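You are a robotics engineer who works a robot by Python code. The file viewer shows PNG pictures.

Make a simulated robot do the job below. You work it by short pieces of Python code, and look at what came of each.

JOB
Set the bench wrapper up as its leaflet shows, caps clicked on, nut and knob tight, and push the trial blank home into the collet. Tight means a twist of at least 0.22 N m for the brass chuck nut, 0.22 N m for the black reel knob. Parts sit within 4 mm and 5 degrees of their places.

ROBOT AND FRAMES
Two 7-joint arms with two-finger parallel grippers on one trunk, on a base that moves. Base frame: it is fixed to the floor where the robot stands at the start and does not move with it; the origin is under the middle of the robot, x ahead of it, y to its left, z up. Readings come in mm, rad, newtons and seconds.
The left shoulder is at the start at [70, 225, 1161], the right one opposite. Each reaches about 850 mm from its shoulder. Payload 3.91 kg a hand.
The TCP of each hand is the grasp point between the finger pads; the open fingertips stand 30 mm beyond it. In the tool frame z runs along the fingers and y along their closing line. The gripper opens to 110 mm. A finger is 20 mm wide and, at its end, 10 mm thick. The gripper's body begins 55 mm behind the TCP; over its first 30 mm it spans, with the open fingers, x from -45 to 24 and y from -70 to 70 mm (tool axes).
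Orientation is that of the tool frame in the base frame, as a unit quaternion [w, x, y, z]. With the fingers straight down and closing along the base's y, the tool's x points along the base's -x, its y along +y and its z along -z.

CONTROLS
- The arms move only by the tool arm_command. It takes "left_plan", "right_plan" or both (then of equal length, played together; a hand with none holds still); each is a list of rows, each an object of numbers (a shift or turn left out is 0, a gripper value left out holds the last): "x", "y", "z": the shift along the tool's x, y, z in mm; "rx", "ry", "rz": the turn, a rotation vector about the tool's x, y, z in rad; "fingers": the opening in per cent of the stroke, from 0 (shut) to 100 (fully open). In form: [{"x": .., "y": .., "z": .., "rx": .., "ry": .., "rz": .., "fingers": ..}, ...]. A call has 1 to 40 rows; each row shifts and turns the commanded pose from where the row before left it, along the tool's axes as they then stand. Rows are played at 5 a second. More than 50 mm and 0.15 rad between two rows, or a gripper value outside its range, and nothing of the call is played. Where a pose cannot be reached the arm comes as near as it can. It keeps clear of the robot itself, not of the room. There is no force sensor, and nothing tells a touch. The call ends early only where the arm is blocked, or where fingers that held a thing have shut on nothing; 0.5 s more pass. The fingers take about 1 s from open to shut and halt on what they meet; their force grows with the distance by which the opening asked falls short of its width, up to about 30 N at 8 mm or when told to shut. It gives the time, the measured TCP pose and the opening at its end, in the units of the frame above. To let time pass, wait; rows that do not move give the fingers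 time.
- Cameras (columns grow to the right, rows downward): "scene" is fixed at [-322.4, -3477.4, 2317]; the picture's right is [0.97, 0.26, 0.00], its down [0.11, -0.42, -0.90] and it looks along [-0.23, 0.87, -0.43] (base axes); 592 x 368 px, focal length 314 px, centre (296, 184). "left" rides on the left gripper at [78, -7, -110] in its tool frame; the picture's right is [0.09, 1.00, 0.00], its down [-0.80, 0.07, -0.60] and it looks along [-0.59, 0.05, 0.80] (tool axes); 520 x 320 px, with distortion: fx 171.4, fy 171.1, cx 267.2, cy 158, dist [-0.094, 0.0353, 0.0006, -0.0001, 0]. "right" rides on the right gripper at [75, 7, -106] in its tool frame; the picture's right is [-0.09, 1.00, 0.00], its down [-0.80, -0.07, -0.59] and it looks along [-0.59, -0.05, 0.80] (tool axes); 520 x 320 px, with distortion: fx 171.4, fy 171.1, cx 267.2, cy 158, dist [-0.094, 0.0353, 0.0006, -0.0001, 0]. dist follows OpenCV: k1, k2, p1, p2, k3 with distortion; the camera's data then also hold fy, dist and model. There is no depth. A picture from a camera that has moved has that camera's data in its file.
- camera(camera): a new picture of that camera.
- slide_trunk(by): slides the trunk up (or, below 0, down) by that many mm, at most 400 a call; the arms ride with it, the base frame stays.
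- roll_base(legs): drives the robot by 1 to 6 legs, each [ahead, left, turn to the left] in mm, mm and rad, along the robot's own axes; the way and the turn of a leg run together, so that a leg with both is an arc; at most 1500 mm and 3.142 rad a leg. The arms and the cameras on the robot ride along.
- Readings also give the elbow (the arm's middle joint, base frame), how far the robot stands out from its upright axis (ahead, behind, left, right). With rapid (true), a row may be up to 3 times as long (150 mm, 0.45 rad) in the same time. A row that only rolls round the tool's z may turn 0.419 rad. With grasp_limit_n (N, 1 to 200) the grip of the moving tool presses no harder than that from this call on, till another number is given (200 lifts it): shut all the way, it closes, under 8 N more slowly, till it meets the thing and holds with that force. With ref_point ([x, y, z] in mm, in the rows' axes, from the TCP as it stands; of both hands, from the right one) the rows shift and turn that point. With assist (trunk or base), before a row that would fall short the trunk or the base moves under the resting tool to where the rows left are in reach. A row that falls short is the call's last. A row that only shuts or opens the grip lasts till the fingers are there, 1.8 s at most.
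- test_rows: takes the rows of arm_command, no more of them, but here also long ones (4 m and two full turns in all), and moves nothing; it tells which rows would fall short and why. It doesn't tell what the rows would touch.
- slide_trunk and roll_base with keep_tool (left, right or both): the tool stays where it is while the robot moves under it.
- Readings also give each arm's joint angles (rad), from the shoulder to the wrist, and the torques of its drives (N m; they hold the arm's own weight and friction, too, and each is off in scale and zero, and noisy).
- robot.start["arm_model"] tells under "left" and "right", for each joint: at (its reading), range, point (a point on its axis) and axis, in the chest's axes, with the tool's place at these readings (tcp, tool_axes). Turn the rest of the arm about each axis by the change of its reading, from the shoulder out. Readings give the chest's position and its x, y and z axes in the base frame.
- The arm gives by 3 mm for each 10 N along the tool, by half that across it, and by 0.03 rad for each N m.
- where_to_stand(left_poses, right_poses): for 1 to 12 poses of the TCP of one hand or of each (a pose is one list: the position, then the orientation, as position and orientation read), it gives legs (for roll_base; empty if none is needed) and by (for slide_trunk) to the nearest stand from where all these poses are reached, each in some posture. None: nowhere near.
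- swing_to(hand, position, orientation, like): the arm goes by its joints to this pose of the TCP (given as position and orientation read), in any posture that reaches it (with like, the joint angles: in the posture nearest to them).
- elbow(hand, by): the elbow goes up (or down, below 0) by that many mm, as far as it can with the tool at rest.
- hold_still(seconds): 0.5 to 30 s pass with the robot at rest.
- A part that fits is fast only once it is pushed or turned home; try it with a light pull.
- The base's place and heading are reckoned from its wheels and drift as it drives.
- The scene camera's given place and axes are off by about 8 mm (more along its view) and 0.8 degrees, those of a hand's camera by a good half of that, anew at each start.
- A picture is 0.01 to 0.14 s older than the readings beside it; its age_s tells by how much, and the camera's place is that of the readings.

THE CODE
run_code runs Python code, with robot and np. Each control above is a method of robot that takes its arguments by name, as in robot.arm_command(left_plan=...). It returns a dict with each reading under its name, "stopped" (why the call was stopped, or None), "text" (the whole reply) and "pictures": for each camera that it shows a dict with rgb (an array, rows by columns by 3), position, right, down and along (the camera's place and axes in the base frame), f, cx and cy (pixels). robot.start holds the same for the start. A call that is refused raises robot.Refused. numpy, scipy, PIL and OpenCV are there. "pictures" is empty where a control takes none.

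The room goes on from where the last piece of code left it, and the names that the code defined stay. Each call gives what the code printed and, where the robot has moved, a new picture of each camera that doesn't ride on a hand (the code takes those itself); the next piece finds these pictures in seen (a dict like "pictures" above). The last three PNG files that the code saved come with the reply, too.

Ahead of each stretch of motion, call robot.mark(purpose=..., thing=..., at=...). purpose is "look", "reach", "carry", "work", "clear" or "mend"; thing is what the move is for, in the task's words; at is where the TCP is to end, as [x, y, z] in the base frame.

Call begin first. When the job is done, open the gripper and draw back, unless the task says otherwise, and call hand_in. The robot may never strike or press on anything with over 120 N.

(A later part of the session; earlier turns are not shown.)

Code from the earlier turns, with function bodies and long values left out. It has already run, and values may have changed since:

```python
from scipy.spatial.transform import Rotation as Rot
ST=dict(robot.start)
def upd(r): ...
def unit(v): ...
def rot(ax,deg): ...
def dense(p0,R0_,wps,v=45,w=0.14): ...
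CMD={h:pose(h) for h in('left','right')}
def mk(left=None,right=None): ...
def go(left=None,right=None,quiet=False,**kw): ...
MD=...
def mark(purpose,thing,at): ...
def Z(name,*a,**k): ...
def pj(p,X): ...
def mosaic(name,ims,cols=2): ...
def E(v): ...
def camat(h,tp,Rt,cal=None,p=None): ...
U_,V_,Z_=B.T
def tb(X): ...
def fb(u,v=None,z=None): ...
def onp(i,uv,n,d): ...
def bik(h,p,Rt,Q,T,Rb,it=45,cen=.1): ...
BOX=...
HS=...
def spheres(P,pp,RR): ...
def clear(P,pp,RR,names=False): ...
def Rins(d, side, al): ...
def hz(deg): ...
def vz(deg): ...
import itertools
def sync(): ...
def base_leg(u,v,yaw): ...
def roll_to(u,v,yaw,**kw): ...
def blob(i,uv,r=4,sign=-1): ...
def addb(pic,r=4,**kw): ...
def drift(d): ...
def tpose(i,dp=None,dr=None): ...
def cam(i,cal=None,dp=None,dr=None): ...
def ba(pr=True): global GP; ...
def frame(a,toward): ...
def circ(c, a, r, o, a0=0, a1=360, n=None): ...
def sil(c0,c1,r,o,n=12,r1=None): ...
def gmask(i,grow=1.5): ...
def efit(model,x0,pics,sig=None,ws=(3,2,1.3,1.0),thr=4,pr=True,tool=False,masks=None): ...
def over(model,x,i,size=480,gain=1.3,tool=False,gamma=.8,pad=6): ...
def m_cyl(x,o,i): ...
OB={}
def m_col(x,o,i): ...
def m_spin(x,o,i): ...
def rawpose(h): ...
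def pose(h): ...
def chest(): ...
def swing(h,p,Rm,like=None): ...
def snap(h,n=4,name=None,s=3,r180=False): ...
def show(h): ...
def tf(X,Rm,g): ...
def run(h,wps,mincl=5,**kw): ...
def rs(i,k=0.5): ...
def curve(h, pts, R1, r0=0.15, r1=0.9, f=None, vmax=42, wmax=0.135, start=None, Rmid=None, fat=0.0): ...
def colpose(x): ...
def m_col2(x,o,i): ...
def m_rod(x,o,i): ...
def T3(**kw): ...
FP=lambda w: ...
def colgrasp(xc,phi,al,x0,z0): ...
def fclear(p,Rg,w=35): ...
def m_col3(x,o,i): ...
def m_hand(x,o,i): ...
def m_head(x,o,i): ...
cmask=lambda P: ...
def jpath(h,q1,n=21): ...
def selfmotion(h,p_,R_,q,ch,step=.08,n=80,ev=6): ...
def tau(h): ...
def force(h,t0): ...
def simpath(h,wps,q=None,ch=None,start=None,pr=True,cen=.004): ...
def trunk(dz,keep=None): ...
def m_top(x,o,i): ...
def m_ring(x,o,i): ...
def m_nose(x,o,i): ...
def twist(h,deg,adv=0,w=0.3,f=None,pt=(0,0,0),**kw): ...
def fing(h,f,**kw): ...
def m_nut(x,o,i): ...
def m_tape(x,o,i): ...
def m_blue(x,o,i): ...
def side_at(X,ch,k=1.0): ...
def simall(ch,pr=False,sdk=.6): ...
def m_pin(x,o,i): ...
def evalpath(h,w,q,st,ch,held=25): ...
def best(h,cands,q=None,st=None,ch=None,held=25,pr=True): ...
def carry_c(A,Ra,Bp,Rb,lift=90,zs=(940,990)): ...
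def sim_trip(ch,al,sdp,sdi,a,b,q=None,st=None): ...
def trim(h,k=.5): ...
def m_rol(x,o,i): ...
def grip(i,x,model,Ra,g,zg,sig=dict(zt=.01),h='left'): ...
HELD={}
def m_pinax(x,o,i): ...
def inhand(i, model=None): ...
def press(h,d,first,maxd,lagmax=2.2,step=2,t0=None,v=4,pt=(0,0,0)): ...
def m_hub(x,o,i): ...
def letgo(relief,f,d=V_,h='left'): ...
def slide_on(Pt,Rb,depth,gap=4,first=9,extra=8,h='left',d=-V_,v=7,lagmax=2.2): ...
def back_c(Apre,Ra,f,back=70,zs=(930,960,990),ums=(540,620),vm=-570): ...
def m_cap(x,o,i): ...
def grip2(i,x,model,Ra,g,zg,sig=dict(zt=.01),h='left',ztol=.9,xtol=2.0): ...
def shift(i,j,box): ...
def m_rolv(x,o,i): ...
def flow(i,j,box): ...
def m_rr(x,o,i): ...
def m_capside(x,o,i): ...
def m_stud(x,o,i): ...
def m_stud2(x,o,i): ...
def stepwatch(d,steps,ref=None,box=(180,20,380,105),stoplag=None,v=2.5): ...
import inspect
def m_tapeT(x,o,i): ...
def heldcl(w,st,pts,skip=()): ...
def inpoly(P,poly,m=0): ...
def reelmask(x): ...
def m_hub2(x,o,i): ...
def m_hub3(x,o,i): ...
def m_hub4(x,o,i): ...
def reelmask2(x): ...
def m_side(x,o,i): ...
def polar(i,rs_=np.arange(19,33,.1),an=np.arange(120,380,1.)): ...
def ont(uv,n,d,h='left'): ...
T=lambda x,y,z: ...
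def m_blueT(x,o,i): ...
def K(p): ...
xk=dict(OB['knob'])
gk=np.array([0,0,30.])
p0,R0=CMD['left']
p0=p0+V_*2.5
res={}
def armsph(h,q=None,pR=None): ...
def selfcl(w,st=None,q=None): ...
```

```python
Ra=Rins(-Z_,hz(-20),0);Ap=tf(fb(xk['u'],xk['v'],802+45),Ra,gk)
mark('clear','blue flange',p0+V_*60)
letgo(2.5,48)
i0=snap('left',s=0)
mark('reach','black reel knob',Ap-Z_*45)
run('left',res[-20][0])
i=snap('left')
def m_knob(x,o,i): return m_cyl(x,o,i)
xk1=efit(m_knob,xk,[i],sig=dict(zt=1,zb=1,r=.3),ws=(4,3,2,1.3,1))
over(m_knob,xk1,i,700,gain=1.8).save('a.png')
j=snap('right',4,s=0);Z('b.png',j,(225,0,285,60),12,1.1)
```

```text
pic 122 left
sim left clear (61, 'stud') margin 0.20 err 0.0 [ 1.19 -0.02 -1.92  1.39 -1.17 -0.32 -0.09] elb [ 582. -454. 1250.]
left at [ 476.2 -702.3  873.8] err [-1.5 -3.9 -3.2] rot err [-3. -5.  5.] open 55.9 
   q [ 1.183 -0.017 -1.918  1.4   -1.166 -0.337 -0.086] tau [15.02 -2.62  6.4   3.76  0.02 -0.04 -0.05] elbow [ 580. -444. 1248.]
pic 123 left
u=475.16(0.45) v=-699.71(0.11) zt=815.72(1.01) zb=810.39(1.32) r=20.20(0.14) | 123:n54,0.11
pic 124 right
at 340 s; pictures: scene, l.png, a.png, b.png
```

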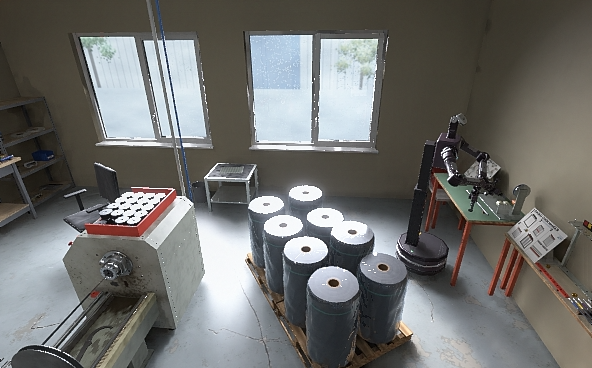

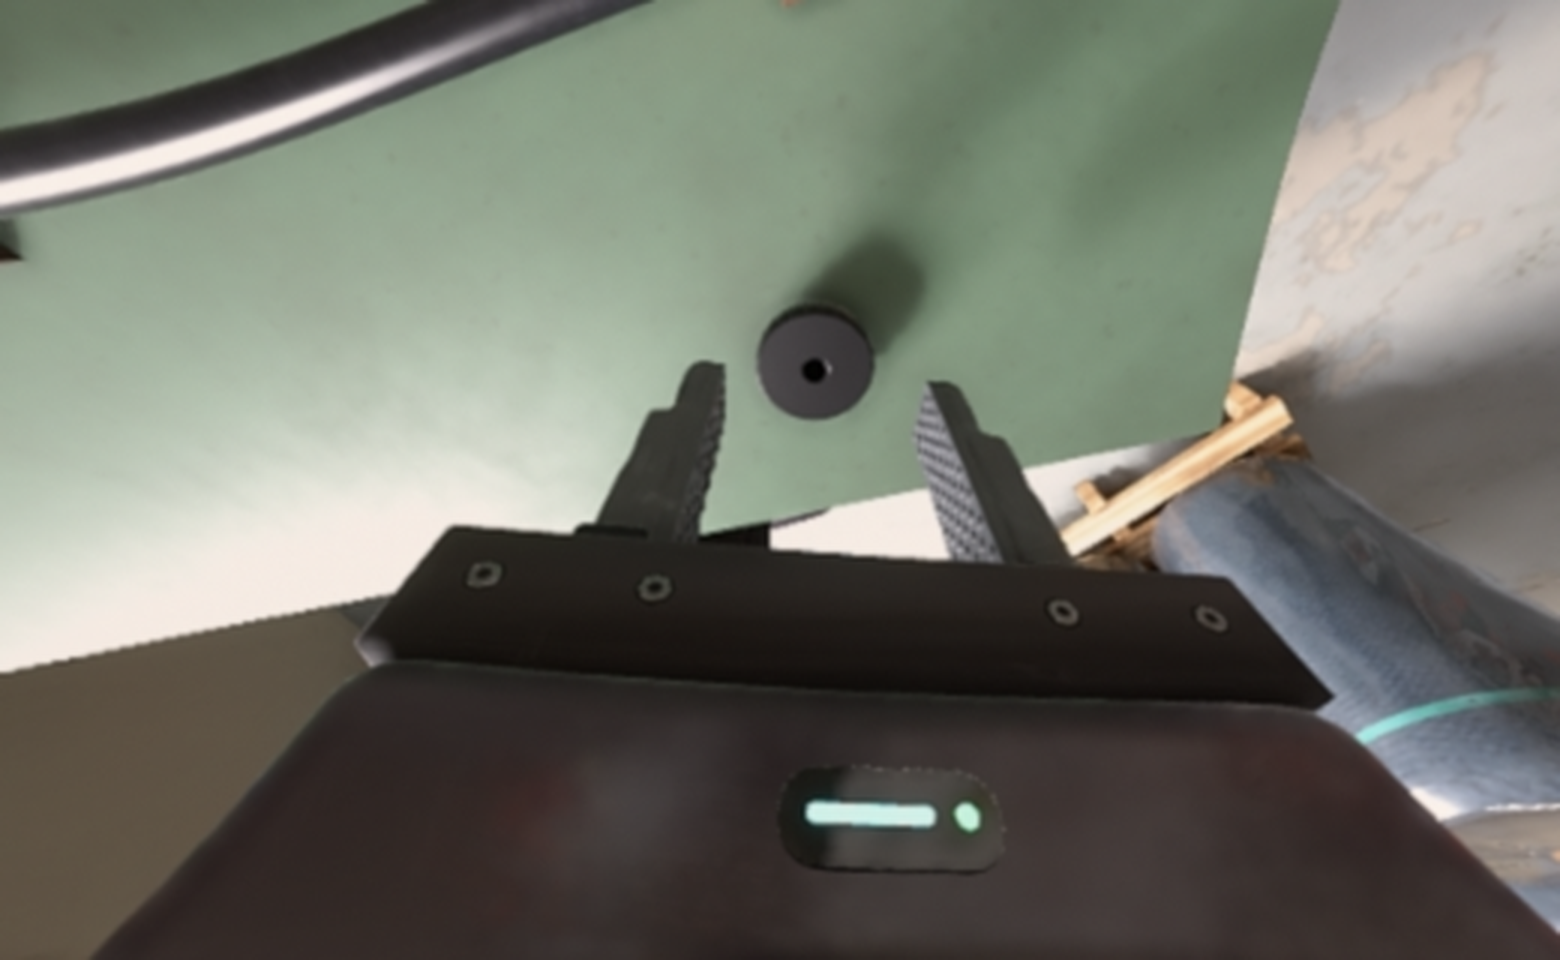

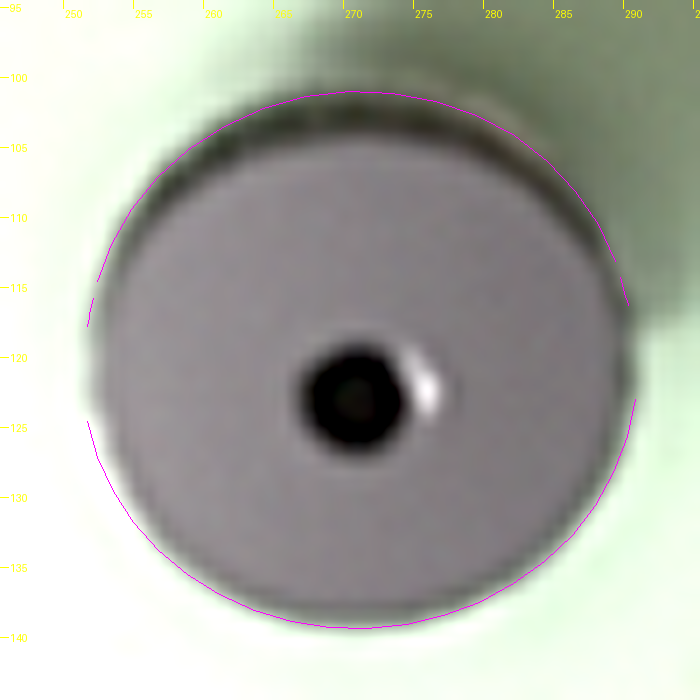

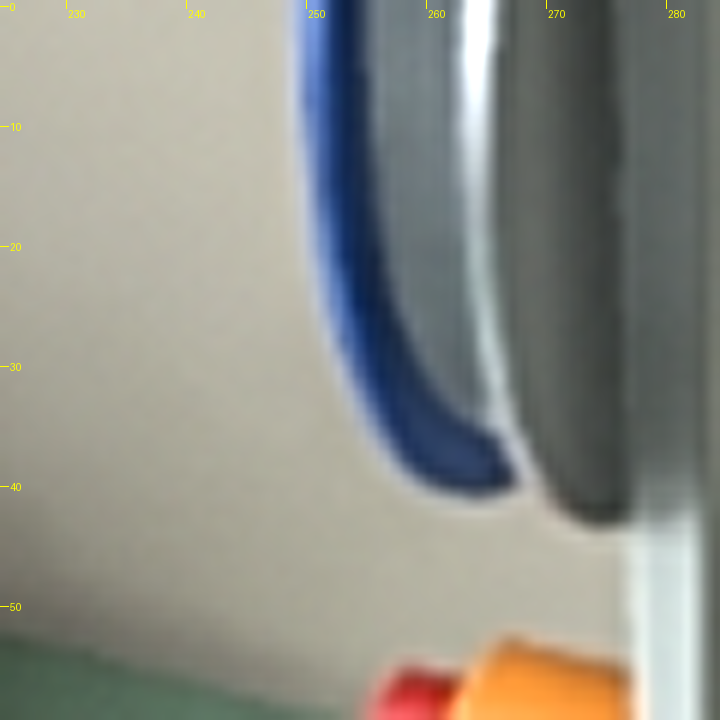

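```python
def m_knob(x,o,i):
    f=lambda z:fb(x['u'],x['v'],z)
    return [circ(f(x['zt']-1),Z_,x['r'],o,100,260),circ(f(x['zb']),Z_,x['r'],o,-70,70),circ(f(x['zt']-1),Z_,x['ri'],o,n=24)]
xk2=efit(m_knob,dict(xk1,ri=4.2,zb=808),[123,44,45],sig=dict(zt=2,zb=3,r=.3),ws=(3,2,1.3,1))
mosaic('a.png',[over(m_knob,xk2,k_,480,gain=1.8) for k_ in(123,44,45)],3)
print(T3(p123=(271,122.7),p44=(367.6,55.2),p45=(399.7,33.6)))
```

```text
u=475.55(0.05) v=-699.17(0.09) zt=818.13(0.11) zb=804.75(0.19) r=19.33(0.08) ri=4.01(0.05) | 123:n55,0.44 44:n46,0.44 45:n61,0.18
(array([ 476.2, -699.3,  817.4]), array([0.7, 0.9, 0.5]))
at 340 s; pictures: a.png
```

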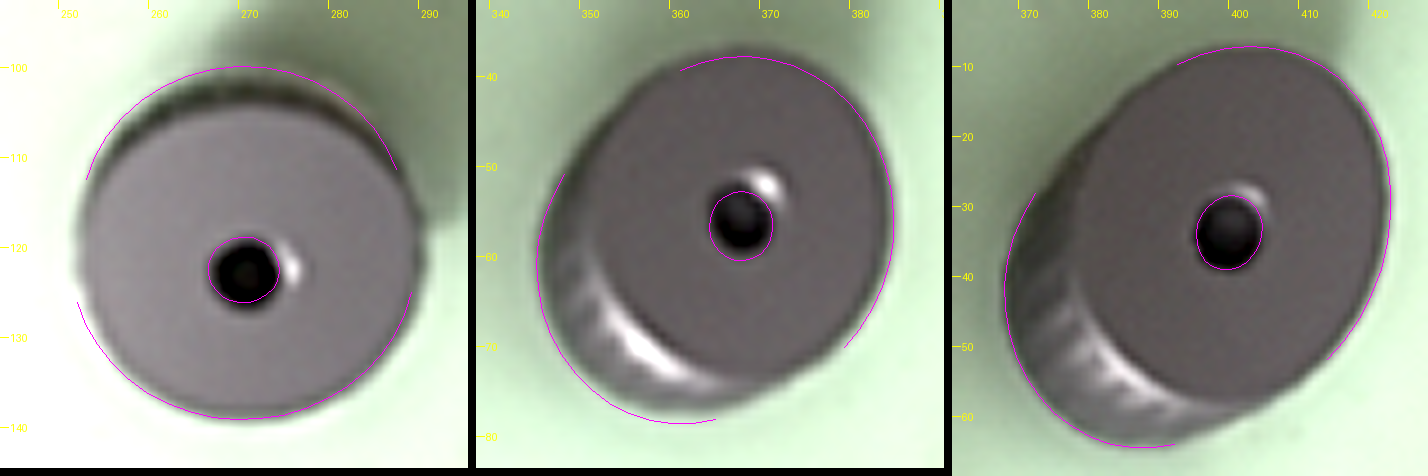

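```python
xk3=efit(m_knob,dict(xk2,r=20,zt=818,zb=808),[123],sig=dict(zt=.5,zb=3,r=.1),ws=(2,1.3,1))
ig=grip2(123,xk3,m_knob,Ra,gk,802.8,sig=dict(zt=.5,zb=1,r=.1,ri=.2),xtol=1.6)
print(ST['left_opening'])
```

```text
u=474.91(0.24) v=-699.35(0.09) zt=817.90(0.51) zb=806.58(1.18) r=19.53(0.14) ri=4.08(0.07) | 123:n61,0.23
sim left clear (84, 'table') margin 0.33 err 0.0 [ 1.11 -0.06 -1.98  1.26 -1.08 -0.33 -0.18] elb [ 565. -460. 1228.]
left at [ 477.8 -699.6  832.9] err [ 2.8 -0.3  0.1] rot err [-0.  6. -5.] open 55.9 
   q [ 1.115 -0.042 -1.972  1.281 -1.077 -0.333 -0.178] tau [14.06 -3.24  5.74  3.86  0.08 -0.11 -0.04] elbow [ 570. -449. 1230.]
pic 125 left
u=475.74(0.27) v=-699.55(0.09) zt=817.76(0.42) zb=806.19(0.69) r=19.46(0.10) ri=4.12(0.07) | 125:n61,0.20
off [-1.614  0.171 -0.12 ]
left at [ 476.2 -699.8  833.2] err [ 1.3 -0.4  0.4] rot err [-5.  3. -1.] open 38.6 
   q [ 1.114 -0.04  -1.972  1.286 -1.073 -0.335 -0.176] tau [14.34 -3.73  5.97  3.64  0.01 -0.04 -0.03] elbow [ 570. -450. 1230.]
pic 126 left
u=475.06(0.27) v=-698.94(0.09) zt=817.50(0.44) zb=806.31(0.67) r=19.40(0.10) ri=4.16(0.06) | 126:n54,0.19
axis [ 0.005 -0.002  1.   ] top [-1.125 -0.273 15.581] lowest corner z 803.1187333592367
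38.6
at 343 s; pictures: scene, g.png
```

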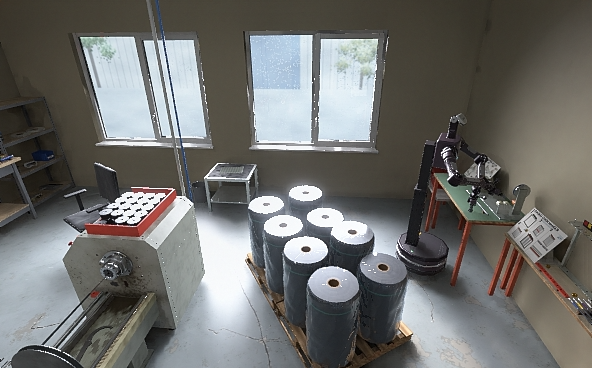

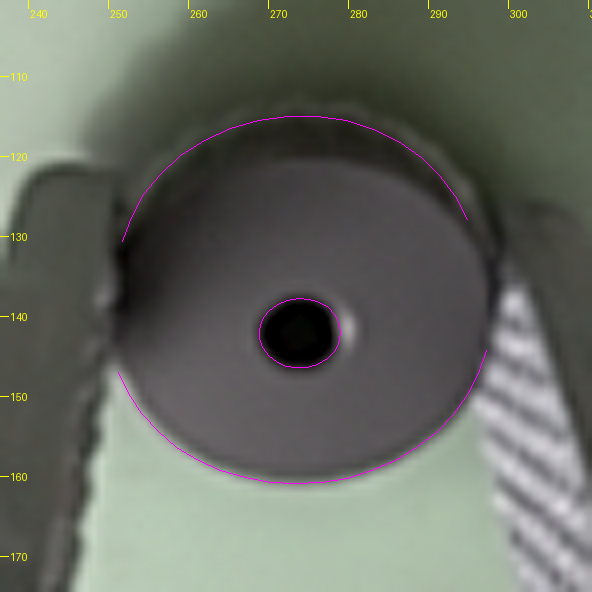

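```python
HELD['tip']=HELD['top']+19*HELD['ax']
Rb=Rins(-V_,vz(-190),0);Bp=tf(fb(855.6,-615,1034),Rb,HELD['tip']);A,Ra_=CMD['left'];c={}
print(np.degrees(Rot.from_matrix(Rb@Ra_.T).magnitude()))
Rmid=Rins(unit(-V_-Z_),unit(-V_+Z_)*0+unit(V_-Z_)*1+U_*.1,0)
for um,vm,zm,(r0,r1) in itertools.product((640,720,800),(-540,-590),(1000,1040),((.08,.8),(.1,.98))):
    c[um,vm,zm,r0]=curve('left',[A+Z_*100,fb(um,vm,zm),Bp],Rb,r0,r1,start=(A,Ra_),vmax=38,wmax=.14,Rmid=Rmid)
w,e=best('left',c);print(selfcl(w))
seqs,pl,n_=mk(left=w);print(n_,robot.test_rows(**{k_:v[:40] for k_,v in pl.items()})['text'][:400])
```

```text
158.90941882100088
best (720, -540, 1040, 0.1) mg 0.25 err 0 cl 60 n 32 dq 0.18 [ 0.82  0.62 -1.    0.75 -0.58  1.06  2.26]
36.74131901199054
32 every row is in reach
at 343 s; pictures: scene
```

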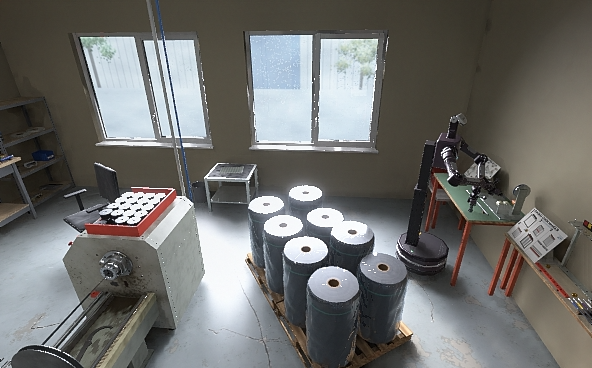

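```python
Rb=Rins(-V_,vz(-210),0);Bp=tf(fb(855.6,-615,1034),Rb,HELD['tip'])
w=curve('left',[A+Z_*120,fb(720,-540,1040),Bp],Rb,.1,.98,start=(A,Ra_),vmax=38,wmax=.145,Rmid=Rmid)
w,e=best('left',{0:w});ptsK=circ(HELD['tip'],HELD['ax'],32,np.array([50.,0,0]),n=10);hc=heldcl(w,(A,Ra_),ptsK,('table',));print(hc,selfcl(w));assert e['cl']>8 and e['err']<5 and hc[0]>25 and selfcl(w)>20
mark('carry','black reel knob',Bp-V_*62)
run('left',w)
i=snap('left')
def m_fl(x,o,i):
    c=lambda v:fb(x['u'],v+x['dv'],x['z']);s=lambda v:fb(x['us'],v+x['dv'],x['zs'])
    return [circ(c(-707.7),V_,65.2,o,90,270,60),circ(c(-710.2),V_,65.2,o,-35,35,20),circ(c(x['vf']-.7),V_,17,o,-85,85,20),circ(c(-707.7),V_,17,o,-70,70,16)]+sil(c(-706),c(x['vf']-2),17,o,8)+sil(s(-686),s(x['v2']-1),x['r2'],o,8)+[circ(s(x['v2']-.5),V_,x['r2']-.2,o,100,260,12)]
Z('a.png',i,(235,75,310,150),12,1.8,ov=[(pj(cam(i),k_),'magenta') for k_ in m_fl(dict(u=855.6,z=1033.4,dv=0,us=855.6,zs=1034,vf=-687.7,v2=-673,r2=4),cam(i)['position'],i)])
```

```text
best 0 mg 0.24 err 0 cl 58 n 33 dq 0.18 [ 0.82  0.6  -0.96  0.71 -0.67  1.05  2.53]
(57, 'stud') 36.592379788332764
sim left clear (58, 'head') margin 0.24 err 0.0 [ 0.83  0.59 -0.95  0.71 -0.69  1.05  2.52] elb [ 581. -260. 1202.]
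left at [ 856.2 -579.7 1030.6] err [ 1.6  0.7 -3.7] rot err [-0.  0.  1.] open 38.6 
   q [ 0.812  0.602 -0.935  0.724 -0.688  1.042  2.512] tau [17.55  4.71  5.39  5.8   0.62  0.93 -0.08] elbow [ 580. -247. 1201.]
pic 127 left
at 351 s; pictures: scene, l.png, a.png
```

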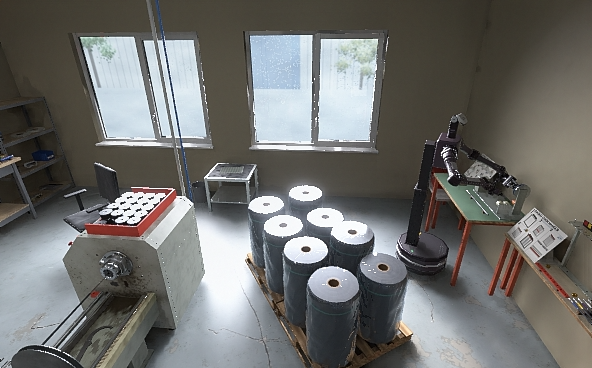

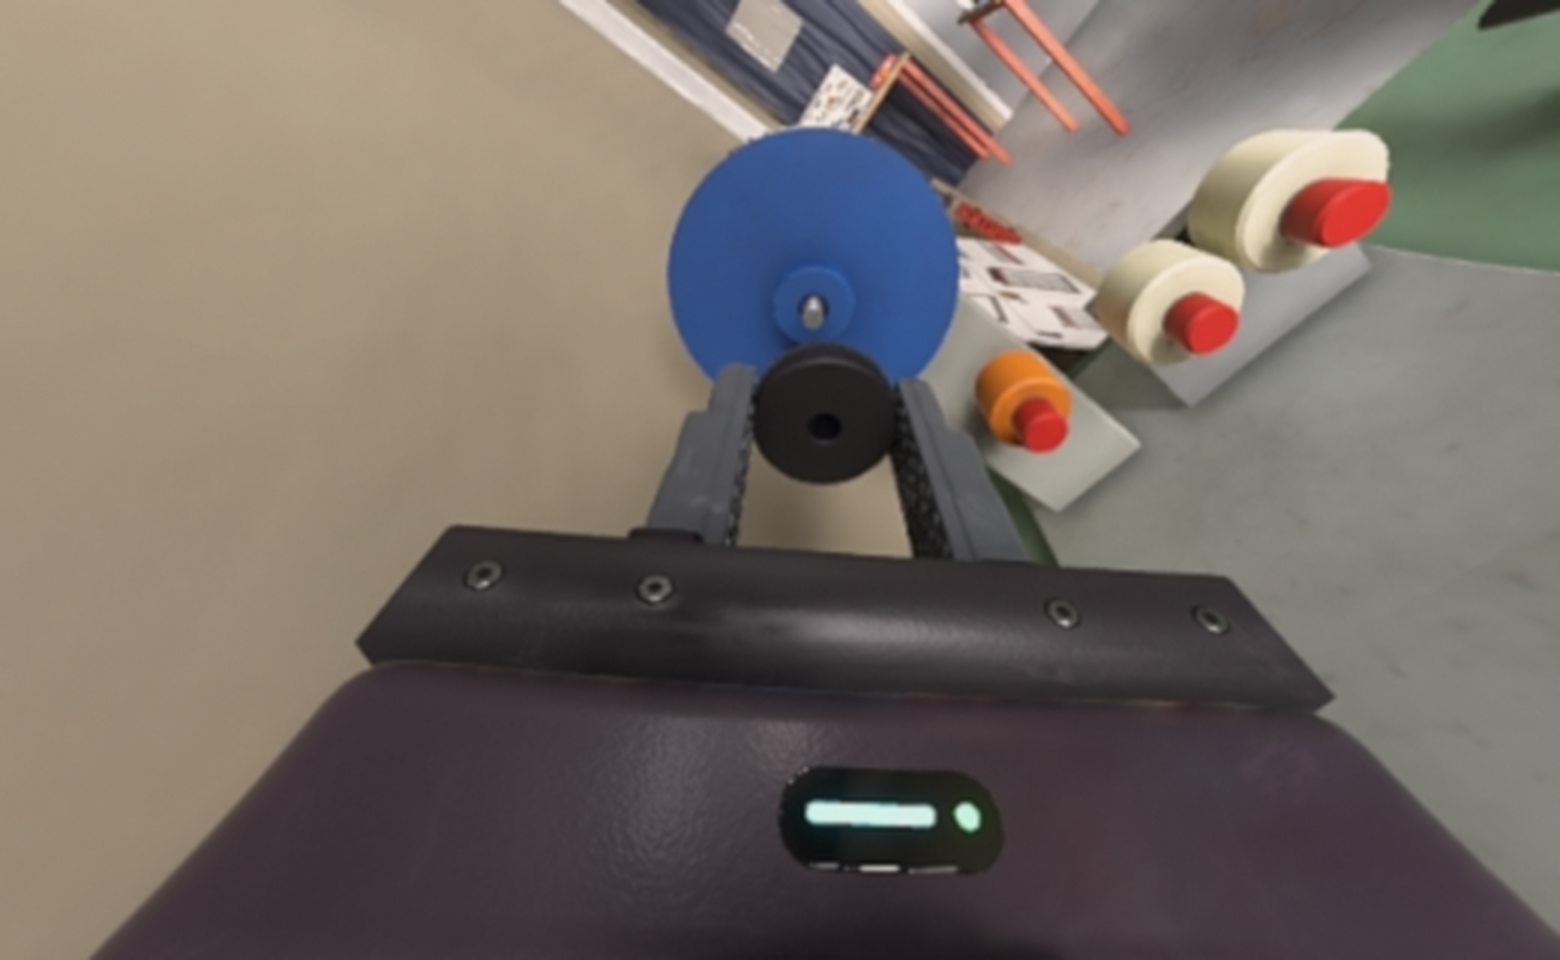

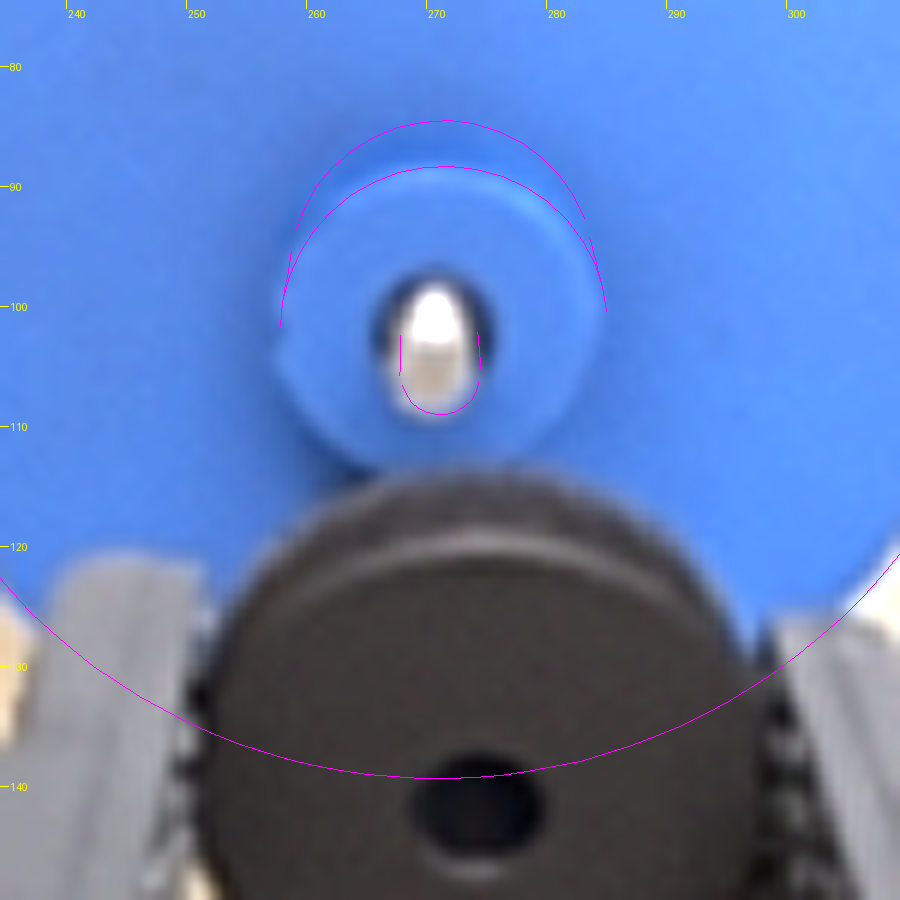

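```python
def m_fl(x,o,i):
    c=lambda v:fb(x['u'],v+x['dv'],x['z']);s=lambda v:fb(x['u']+x['du'],v+x['dv'],x['z']+x['dz'])
    return [circ(c(-708.2),V_,x['R'],o,n=100)]+sil(s(-686),s(x['v2']-1),x['r2'],o,8)+[circ(s(x['v2']-.5),V_,x['r2']-.2,o,100,260,12)]
def m_knobT(x,o,i):
    n=unit([x['a'],0,1]);t=np.array([x['x'],x['y'],x['z']])
    return [circ(t+n,n,x['r'],o,100,260),circ(t+n*x['h'],n,x['r'],o,-70,70),circ(t+n,n,x['ri'],o,n=24)]
xK=efit(m_knobT,dict(x=-1,y=0,z=15.6,a=0,r=19.7,h=12.5,ri=4.2),[127],sig=dict(z=.5,a=.01,r=.3),tool=True,ws=(2,1.3,1))
cT=camat('left',np.zeros(3),np.eye(3));ez=np.array([0,0,1.])
kmask=lambda P:inpoly(P,pj(cT,circ(np.array([-1,0,16.]),ez,20,cT['position'])),-2)|inpoly(P,pj(cT,circ(np.array([-1,0,29.]),ez,20,cT['position'])),-2)
xf=efit(m_fl,dict(u=855.6,z=1033.4,dv=0,du=0,dz=.6,R=65.2,v2=-673,r2=4),[127],sig=dict(dv=.7,du=.4,dz=.4,R=.3,v2=1.5,r2=.3),masks={127:kmask},ws=(2.5,1.3,1))
HELD['tip']=np.array([xK['x'],xK['y'],xK['z']+19]);rs(127,.6)
ST_=fb((xf['u']+xf['du']+855.6)/2,-673,(xf['z']+xf['dz']+1034)/2);P1_=tf(ST_+V_*5,Rb,HELD['tip'])
run('left',[dict(p=P1_+V_*30,R=Rb,v=24),dict(p=P1_+V_*6,v=13),dict(p=P1_,v=4)])
i=snap('left',s=0);t0=tau('left')
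xf2=efit(m_fl,xf,[i],sig=dict(dv=1,du=.001,dz=.001,R=.03,v2=.01,r2=.01),masks={i:kmask},ws=(2.5,1.3,1))
tp,tR=tpose(i);print('tip',tb(tp+tR@HELD['tip']),'stud',xf2['u']+xf2['du'],xf2['v2']+xf2['dv'],xf2['z']+xf2['dz'],'axis',tb(tR[:,2]))
over(m_fl,xf2,i,700).save('a.png')
```

```text
x=-0.75(0.30) y=-0.01(0.08) z=15.63(0.49) a=0.00(0.01) r=19.64(0.12) h=11.74(0.54) ri=4.25(0.06) | 127:n54,0.09
u=856.33(0.18) z=1034.05(0.14) dv=0.21(0.64) du=-0.04(0.27) dz=0.49(0.21) R=65.36(0.19) v2=-672.94(0.97) r2=3.81(0.08) | 127:n97,0.10
sim left clear (62, 'wall') margin 0.48 err 0.0 [ 0.86  0.48 -0.96  0.65 -0.66  0.98  2.53] elb [ 588. -293. 1199.]
left at [ 855.5 -634.8 1035. ] err [ 0.2 -1.4  0.4] rot err [-3. -1.  3.] open 38.6 
   q [ 0.843  0.51  -0.949  0.707 -0.623  0.97   2.56 ] tau [18.48  3.27  4.95  6.09  0.72  0.94 -0.03] elbow [ 583. -275. 1199.]
pic 128 left
u=857.14(0.08) z=1033.39(0.06) dv=-0.05(0.15) du=-0.04(0.00) dz=0.49(0.00) R=65.35(0.03) v2=-672.94(0.01) r2=3.81(0.01) | 128:n68,0.15
tip [ 856.128 -668.666 1034.579] stud 857.0953769544561 -672.9850899797145 1033.888012675376 axis [ 0.005 -1.     0.003]
at 352 s; pictures: scene, a.png
```

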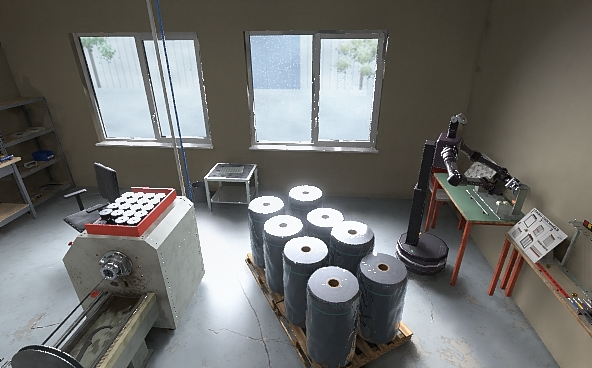

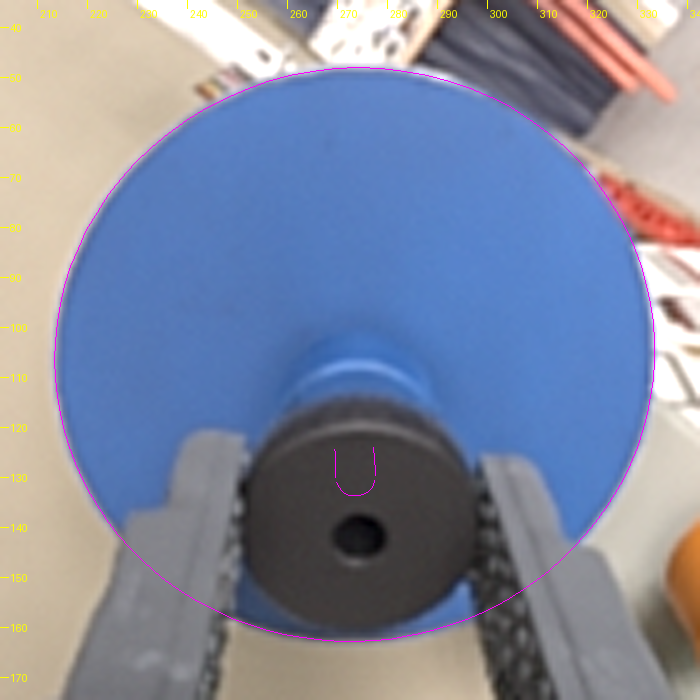

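```python
p_,R_=pose('left');CMD['left']=(CMD['left'][0]+.6*(p_-CMD['left'][0]),CMD['left'][1])
mark('work','black reel knob',CMD['left'][0]-V_*19)
go(left=[dict(p=CMD['left'][0]+U_*.9-Z_*.6-V_*2)],quiet=True)
lag=press('left',-V_,5,20,2.0,2.5,t0=t0,v=2.6,pt=HELD['tip'])
i=snap('left',s=0)
xf3=efit(m_fl,xf2,[i],sig=dict(dv=1,du=.001,dz=.001,R=.03,v2=.01,r2=.01),masks={i:kmask},ws=(2.5,1.3,1))
tp,tR=tpose(i);print('tip',tb(tp+tR@HELD['tip']),'stud',xf3['u']+xf3['du'],xf3['v2']+xf3['dv'],xf3['z']+xf3['dz'],'axis',tb(tR[:,2]))
xK2=efit(m_knobT,xK,[i],sig=dict(z=.5,a=.05,r=.01,h=.01,ri=.01),tool=True,ws=(2,1.3,1))
Z('a.png',i,(235,95,310,170),10,1.8)
```

```text
s 5.0 lag 0.5 pt [ 856.7 -675.4 1034. ] open 38.6   push (u,v,z) [ 0.4 -0.4 -0.1] twist [ 0.03 -0.01  0.  ]
s 7.5 lag 0.6 pt [ 855.3 -677.8 1035.6] open 38.6   push (u,v,z) [ 0.7 -1.  -1.1] twist [-0.24 -0.03 -0.07]
s 10.0 lag -0.2 pt [ 856.6 -681.  1034.5] open 38.6   push (u,v,z) [ 0.6 -1.  -0.2] twist [ 0.07  0.06 -0.07]
s 12.5 lag 1.0 pt [ 856.5 -682.3 1034.4] open 38.3   push (u,v,z) [ 1.4 -1.3 -1.8] twist [-0.18  0.02 -0.12]
s 15.0 lag 3.5 pt [ 856.4 -682.3 1034.4] open 38.5   push (u,v,z) [ 2.2 -4.5 -2.4] twist [-0.03  0.02 -0.17]
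pic 129 left
u=856.14(0.07) z=1034.30(0.06) dv=1.19(0.13) du=-0.04(0.00) dz=0.49(0.00) R=65.36(0.03) v2=-672.94(0.01) r2=3.81(0.01) | 129:n74,0.14
tip [ 856.015 -681.748 1034.645] stud 856.0939287053859 -671.7465821718065 1034.797522792289 axis [ 0.006 -1.     0.005]
x=-0.27(0.21) y=-0.16(0.09) z=15.27(0.37) a=-0.01(0.01) r=19.64(0.01) h=11.74(0.01) ri=4.25(0.01) | 129:n50,0.17
at 356 s; pictures: scene, a.png
```

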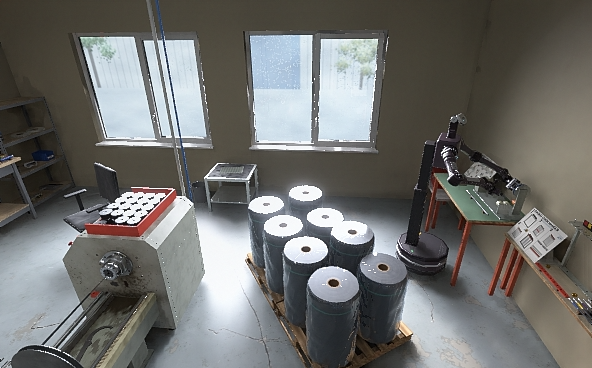

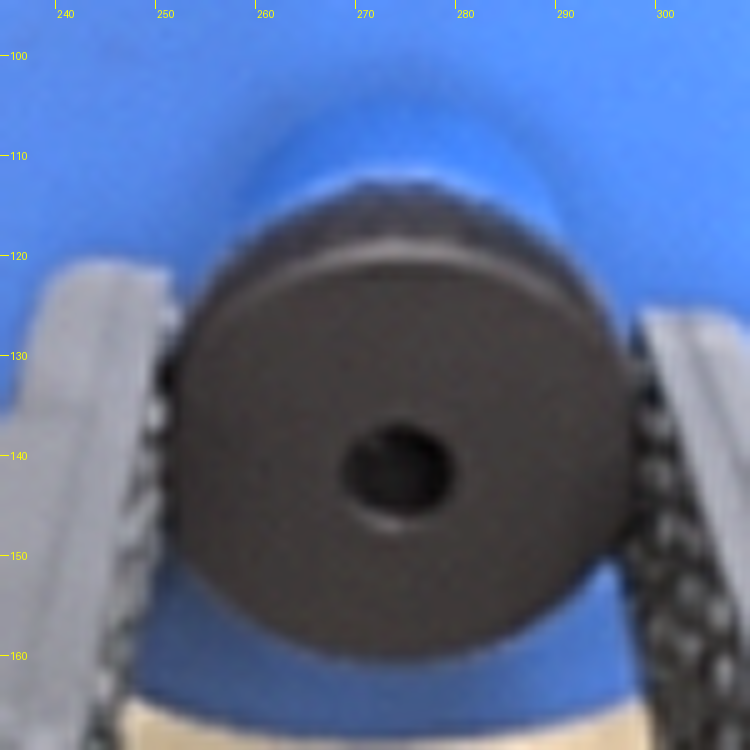

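```python
TH=-210
for d in(65,120):
    t7=twist('left',d,adv=0,w=.3,pt=HELD['tip']);TH+=d
    if abs(t7+.06)>.3:break
i=snap('left',s=0)
def flfit(i):
    x=efit(m_fl,xf3,[i],sig=dict(dv=1,du=.001,dz=.001,R=.03,v2=.01,r2=.01),masks={i:kmask},ws=(2.5,1.3,1),pr=False)
    tp,tR=tpose(i);r=tR.T@(fb(x['u']+x['du'],-708.2+x['dv'],x['z']+x['dz'])-tp);print('flange centre in tool',r.round(2));return r
flfit(129);flfit(i)
xK2=efit(m_knobT,xK,[i],sig=dict(z=.5,a=.05,r=.01,h=.01,ri=.01),tool=True,ws=(2,1.3,1))
Z('a.png',i,(200,40,350,190),6,1.5);force('left',t0)
```

```text
twist 65: tau7 -0.07 roll lag 6 mrad q7 1.80 pt [ 856.4 -682.5 1035.5] lag 3.3 open 38.5
twist 120: tau7 -0.13 roll lag 1 mrad q7 0.45 pt [ 854.6 -681.9 1035.5] lag 4.0 open 38.5
pic 130 left
flange centre in tool [-0.68  0.01 59.87]
flange centre in tool [-0.7   0.15 58.87]
x=0.19(0.26) y=-0.31(0.08) z=13.46(0.45) a=0.03(0.01) r=19.64(0.01) h=11.74(0.01) ri=4.25(0.01) | 130:n47,0.10
   push (u,v,z) [ 4.  -0.5 -1.3] twist [-0.48 -0.16  0.15]
at 359 s; pictures: scene, a.png
```

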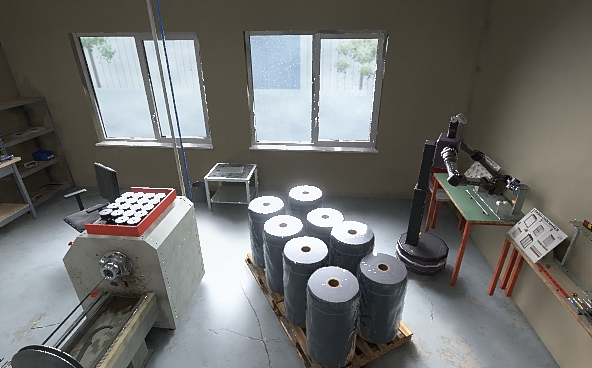

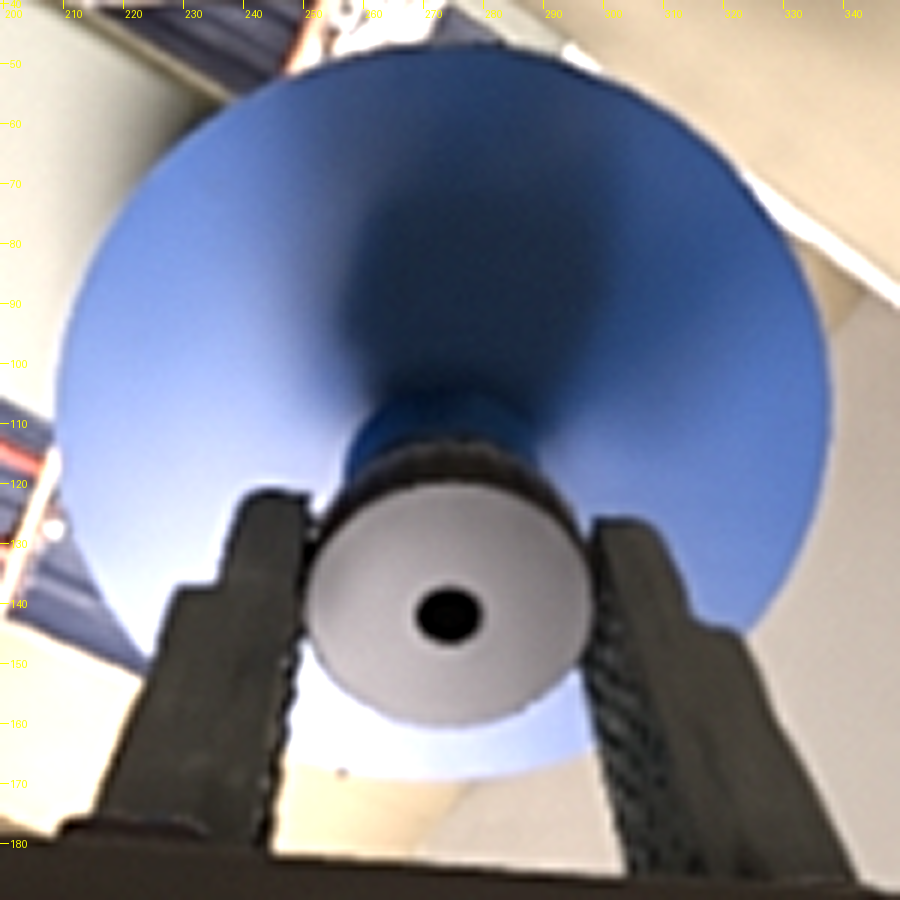

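```python
t1=tau('left');pa=pose('left')[0]
go(left=[dict(p=CMD['left'][0]+V_*7,v=3.6)],quiet=True)
p_,R_=pose('left');print('moved',tb(p_)-tb(pa),'lag',(CMD['left'][0]-p_)@V_);force('left',t1)
i=snap('left',s=0);flfit(i)
```

```text
moved [ 0.017  0.099 -0.1  ] lag 2.920092127000913
   push (u,v,z) [-2.3  7.5  0.3] twist [0.15 0.09 0.07]
pic 131 left
flange centre in tool [-0.66  0.12 58.91]
at 359 s; pictures: scene
```

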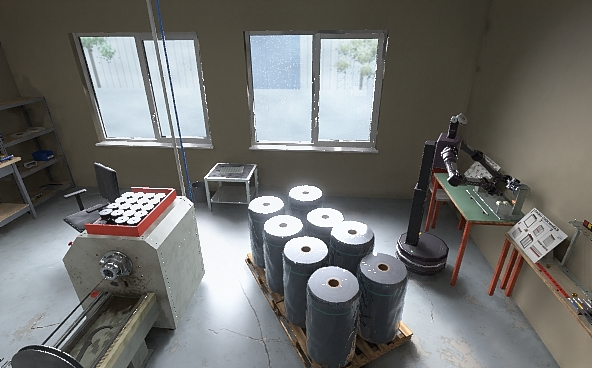

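```python
def regrip(back,dz=0,f=50,h='left'):
    n=int(np.ceil(np.radians(back)/.41));rows=([{'z':float(dz)}] if dz else [])+[{'fingers':f/1.1}]+[{'rz':float(-np.radians(back)/n)} for _ in range(n)]+[{'fingers':0}]
    t=robot.test_rows(**{h+'_plan':rows});assert 'every row' in t['text'],t['text']
    r=upd(robot.arm_command(**{h+'_plan':rows}));p,Rm=CMD[h]
    if r['stopped']: print(r['text']);CMD[h]=pose(h);raise RuntimeError('stopped')
    CMD[h]=(p+Rm[:,2]*dz,Rm@rot([0,0,1],-back));print('regrip open',ST[h+'_opening'],'q',np.round(ST[h+'_joint angles'],2),'tau7',tau(h)[6])
regrip(195,3.2);TH-=195
i=snap('left',1,s=0);flfit(i)
t7=twist('left',195,adv=0,w=.38,pt=HELD['tip']);TH+=195
i=snap('left',s=0);flfit(i)
xK2=efit(m_knobT,xK,[i],sig=dict(z=1,a=.005,r=.01,h=.01,ri=.01),tool=True,ws=(2,1.3,1))
Z('a.png',i,(200,40,350,190),6,1.5)
```

```text
regrip open 38.5 q [ 0.87  0.45 -0.93  0.62 -0.7   0.97  2.66] tau7 -0.04
pic 132 left
flange centre in tool [-0.38 -0.1  61.  ]
twist 195: tau7 -0.11 roll lag 0 mrad q7 0.47 pt [ 853.8 -682.5 1035.8] lag -0.5 open 38.5
pic 133 left
flange centre in tool [-0.38 -0.06 59.99]
x=0.20(0.23) y=-0.26(0.08) z=15.98(0.41) a=0.01(0.01) r=19.64(0.01) h=11.74(0.01) ri=4.25(0.01) | 133:n50,0.12
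at 365 s; pictures: scene, a.png
```

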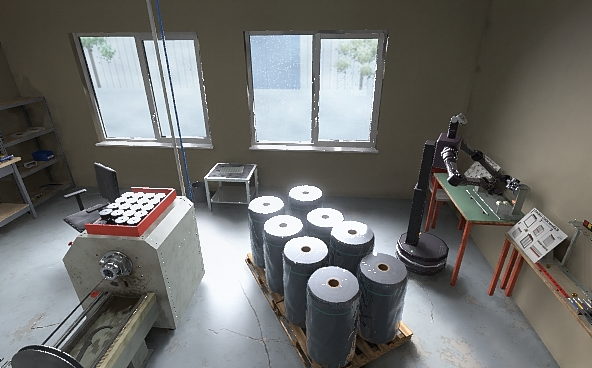

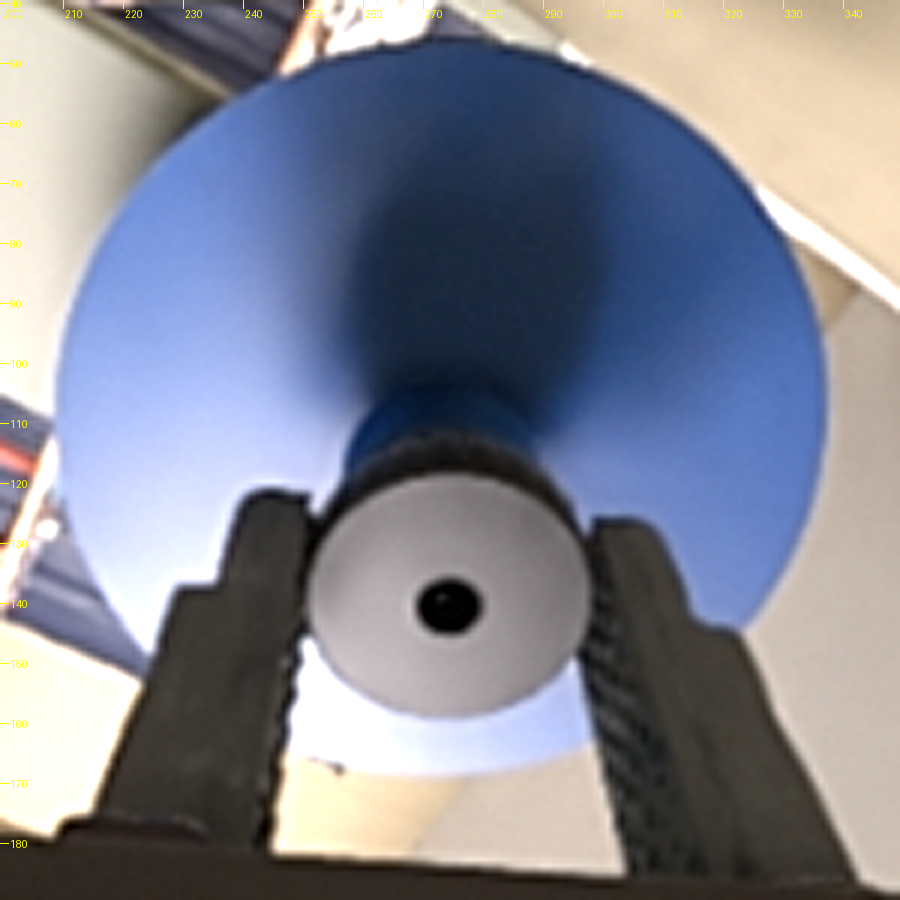

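```python
TOT=380;done=False
for dz,segs in((2.5,(195,)),(0,(100,95)),(0,(65,65,65))):
    regrip(195,dz);TH-=195
    i=snap('left',1,s=0);flfit(i)
    for d in segs:
        t7=twist('left',d,adv=0,w=.38 if d>100 else .3,pt=HELD['tip']);TH+=d;TOT+=d
        if abs(t7+.08)>.15:done=True;break
    i=snap('left',s=0);flfit(i)
    if done:break
print(TOT,TH)
xK2=efit(m_knobT,xK2,[i],sig=dict(z=1,a=.005,r=.01,h=.01,ri=.01),tool=True,ws=(2,1.3,1))
Z('a.png',i,(200,40,350,190),6,1.5)
```

```text
regrip open 38.5 q [ 0.87  0.45 -0.94  0.62 -0.69  0.96  2.68] tau7 0.0
pic 134 left
flange centre in tool [-0.28 -0.1  59.95]
twist 195: tau7 -0.09 roll lag -7 mrad q7 0.44 pt [ 854.1 -683.  1035.9] lag 1.5 open 38.5
pic 135 left
flange centre in tool [-0.2   0.04 58.93]
regrip open 38.7 q [ 0.87  0.45 -0.94  0.63 -0.68  0.96  2.69] tau7 0.05
pic 136 left
flange centre in tool [-0.72 -0.15 58.4 ]
twist 100: tau7 0.01 roll lag 3 mrad q7 1.50 pt [ 856.4 -684.7 1036.3] lag -0.2 open 38.5
twist 95: tau7 -0.06 roll lag -0 mrad q7 0.45 pt [ 854.3 -684.8 1034.7] lag -0.2 open 38.5
pic 137 left
flange centre in tool [-0.69 -0.02 57.37]
regrip open 38.5 q [ 0.87  0.45 -0.94  0.62 -0.69  0.97  2.68] tau7 -0.06
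pic 138 left
flange centre in tool [ 0.63 -0.21 59.08]
twist 65: tau7 -0.06 roll lag -4 mrad q7 1.91 pt [ 858.9 -683.4 1036.3] lag 1.2 open 38.5
twist 65: tau7 -0.10 roll lag 3 mrad q7 1.14 pt [ 855.  -683.6 1037.1] lag 0.9 open 38.5
twist 65: tau7 -0.11 roll lag 6 mrad q7 0.47 pt [ 853.4 -684.  1036.2] lag 0.5 open 38.5
pic 139 left
flange centre in tool [ 0.77 -0.13 57.98]
965 -25
x=1.13(0.29) y=-0.21(0.10) z=16.28(0.44) a=0.02(0.01) r=19.64(0.01) h=11.74(0.01) ri=4.26(0.01) | 139:n50,0.24
at 387 s; pictures: scene, a.png
```

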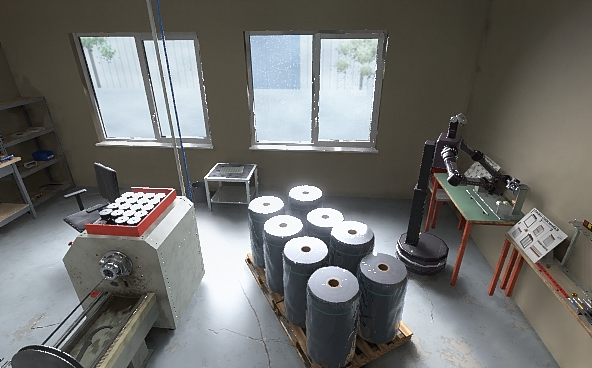

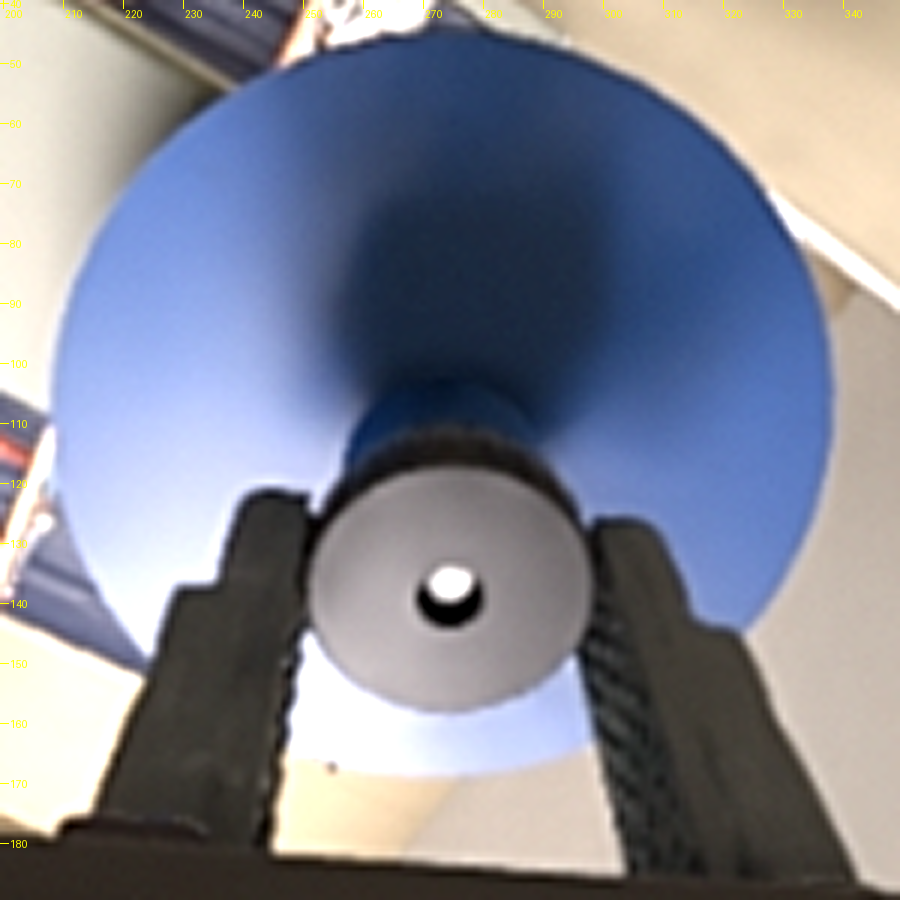

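```python
regrip(195,2);TH-=195
i=snap('left',1,s=0);flfit(i)
for d in (55,50,45,45):
    t7=twist('left',d,adv=0,w=.26,pt=HELD['tip']);TH+=d;TOT+=d
    if abs(t7+.07)>.15:break
i=snap('left',s=0);flfit(i);print(TOT,TH)
Z('a.png',i,(200,40,350,190),6,1.5)
```

```text
regrip open 38.5 q [ 0.87  0.45 -0.94  0.64 -0.68  0.96  2.69] tau7 -0.02
pic 140 left
flange centre in tool [-2.37 -0.16 56.71]
twist 55: tau7 -0.07 roll lag 1 mrad q7 2.04 pt [ 853.9 -686.5 1033.9] lag 0.1 open 38.5
twist 50: tau7 -0.12 roll lag 7 mrad q7 1.44 pt [ 855.2 -686.3 1033.1] lag 0.2 open 38.5
twist 45: tau7 0.01 roll lag 4 mrad q7 0.90 pt [ 855.4 -686.6 1033.9] lag -0.1 open 38.5
twist 45: tau7 -0.11 roll lag -0 mrad q7 0.46 pt [ 854.7 -687.  1034.8] lag -0.5 open 38.5
pic 141 left
flange centre in tool [-2.38  0.05 55.57]
1160 -25
at 396 s; pictures: scene, a.png
```

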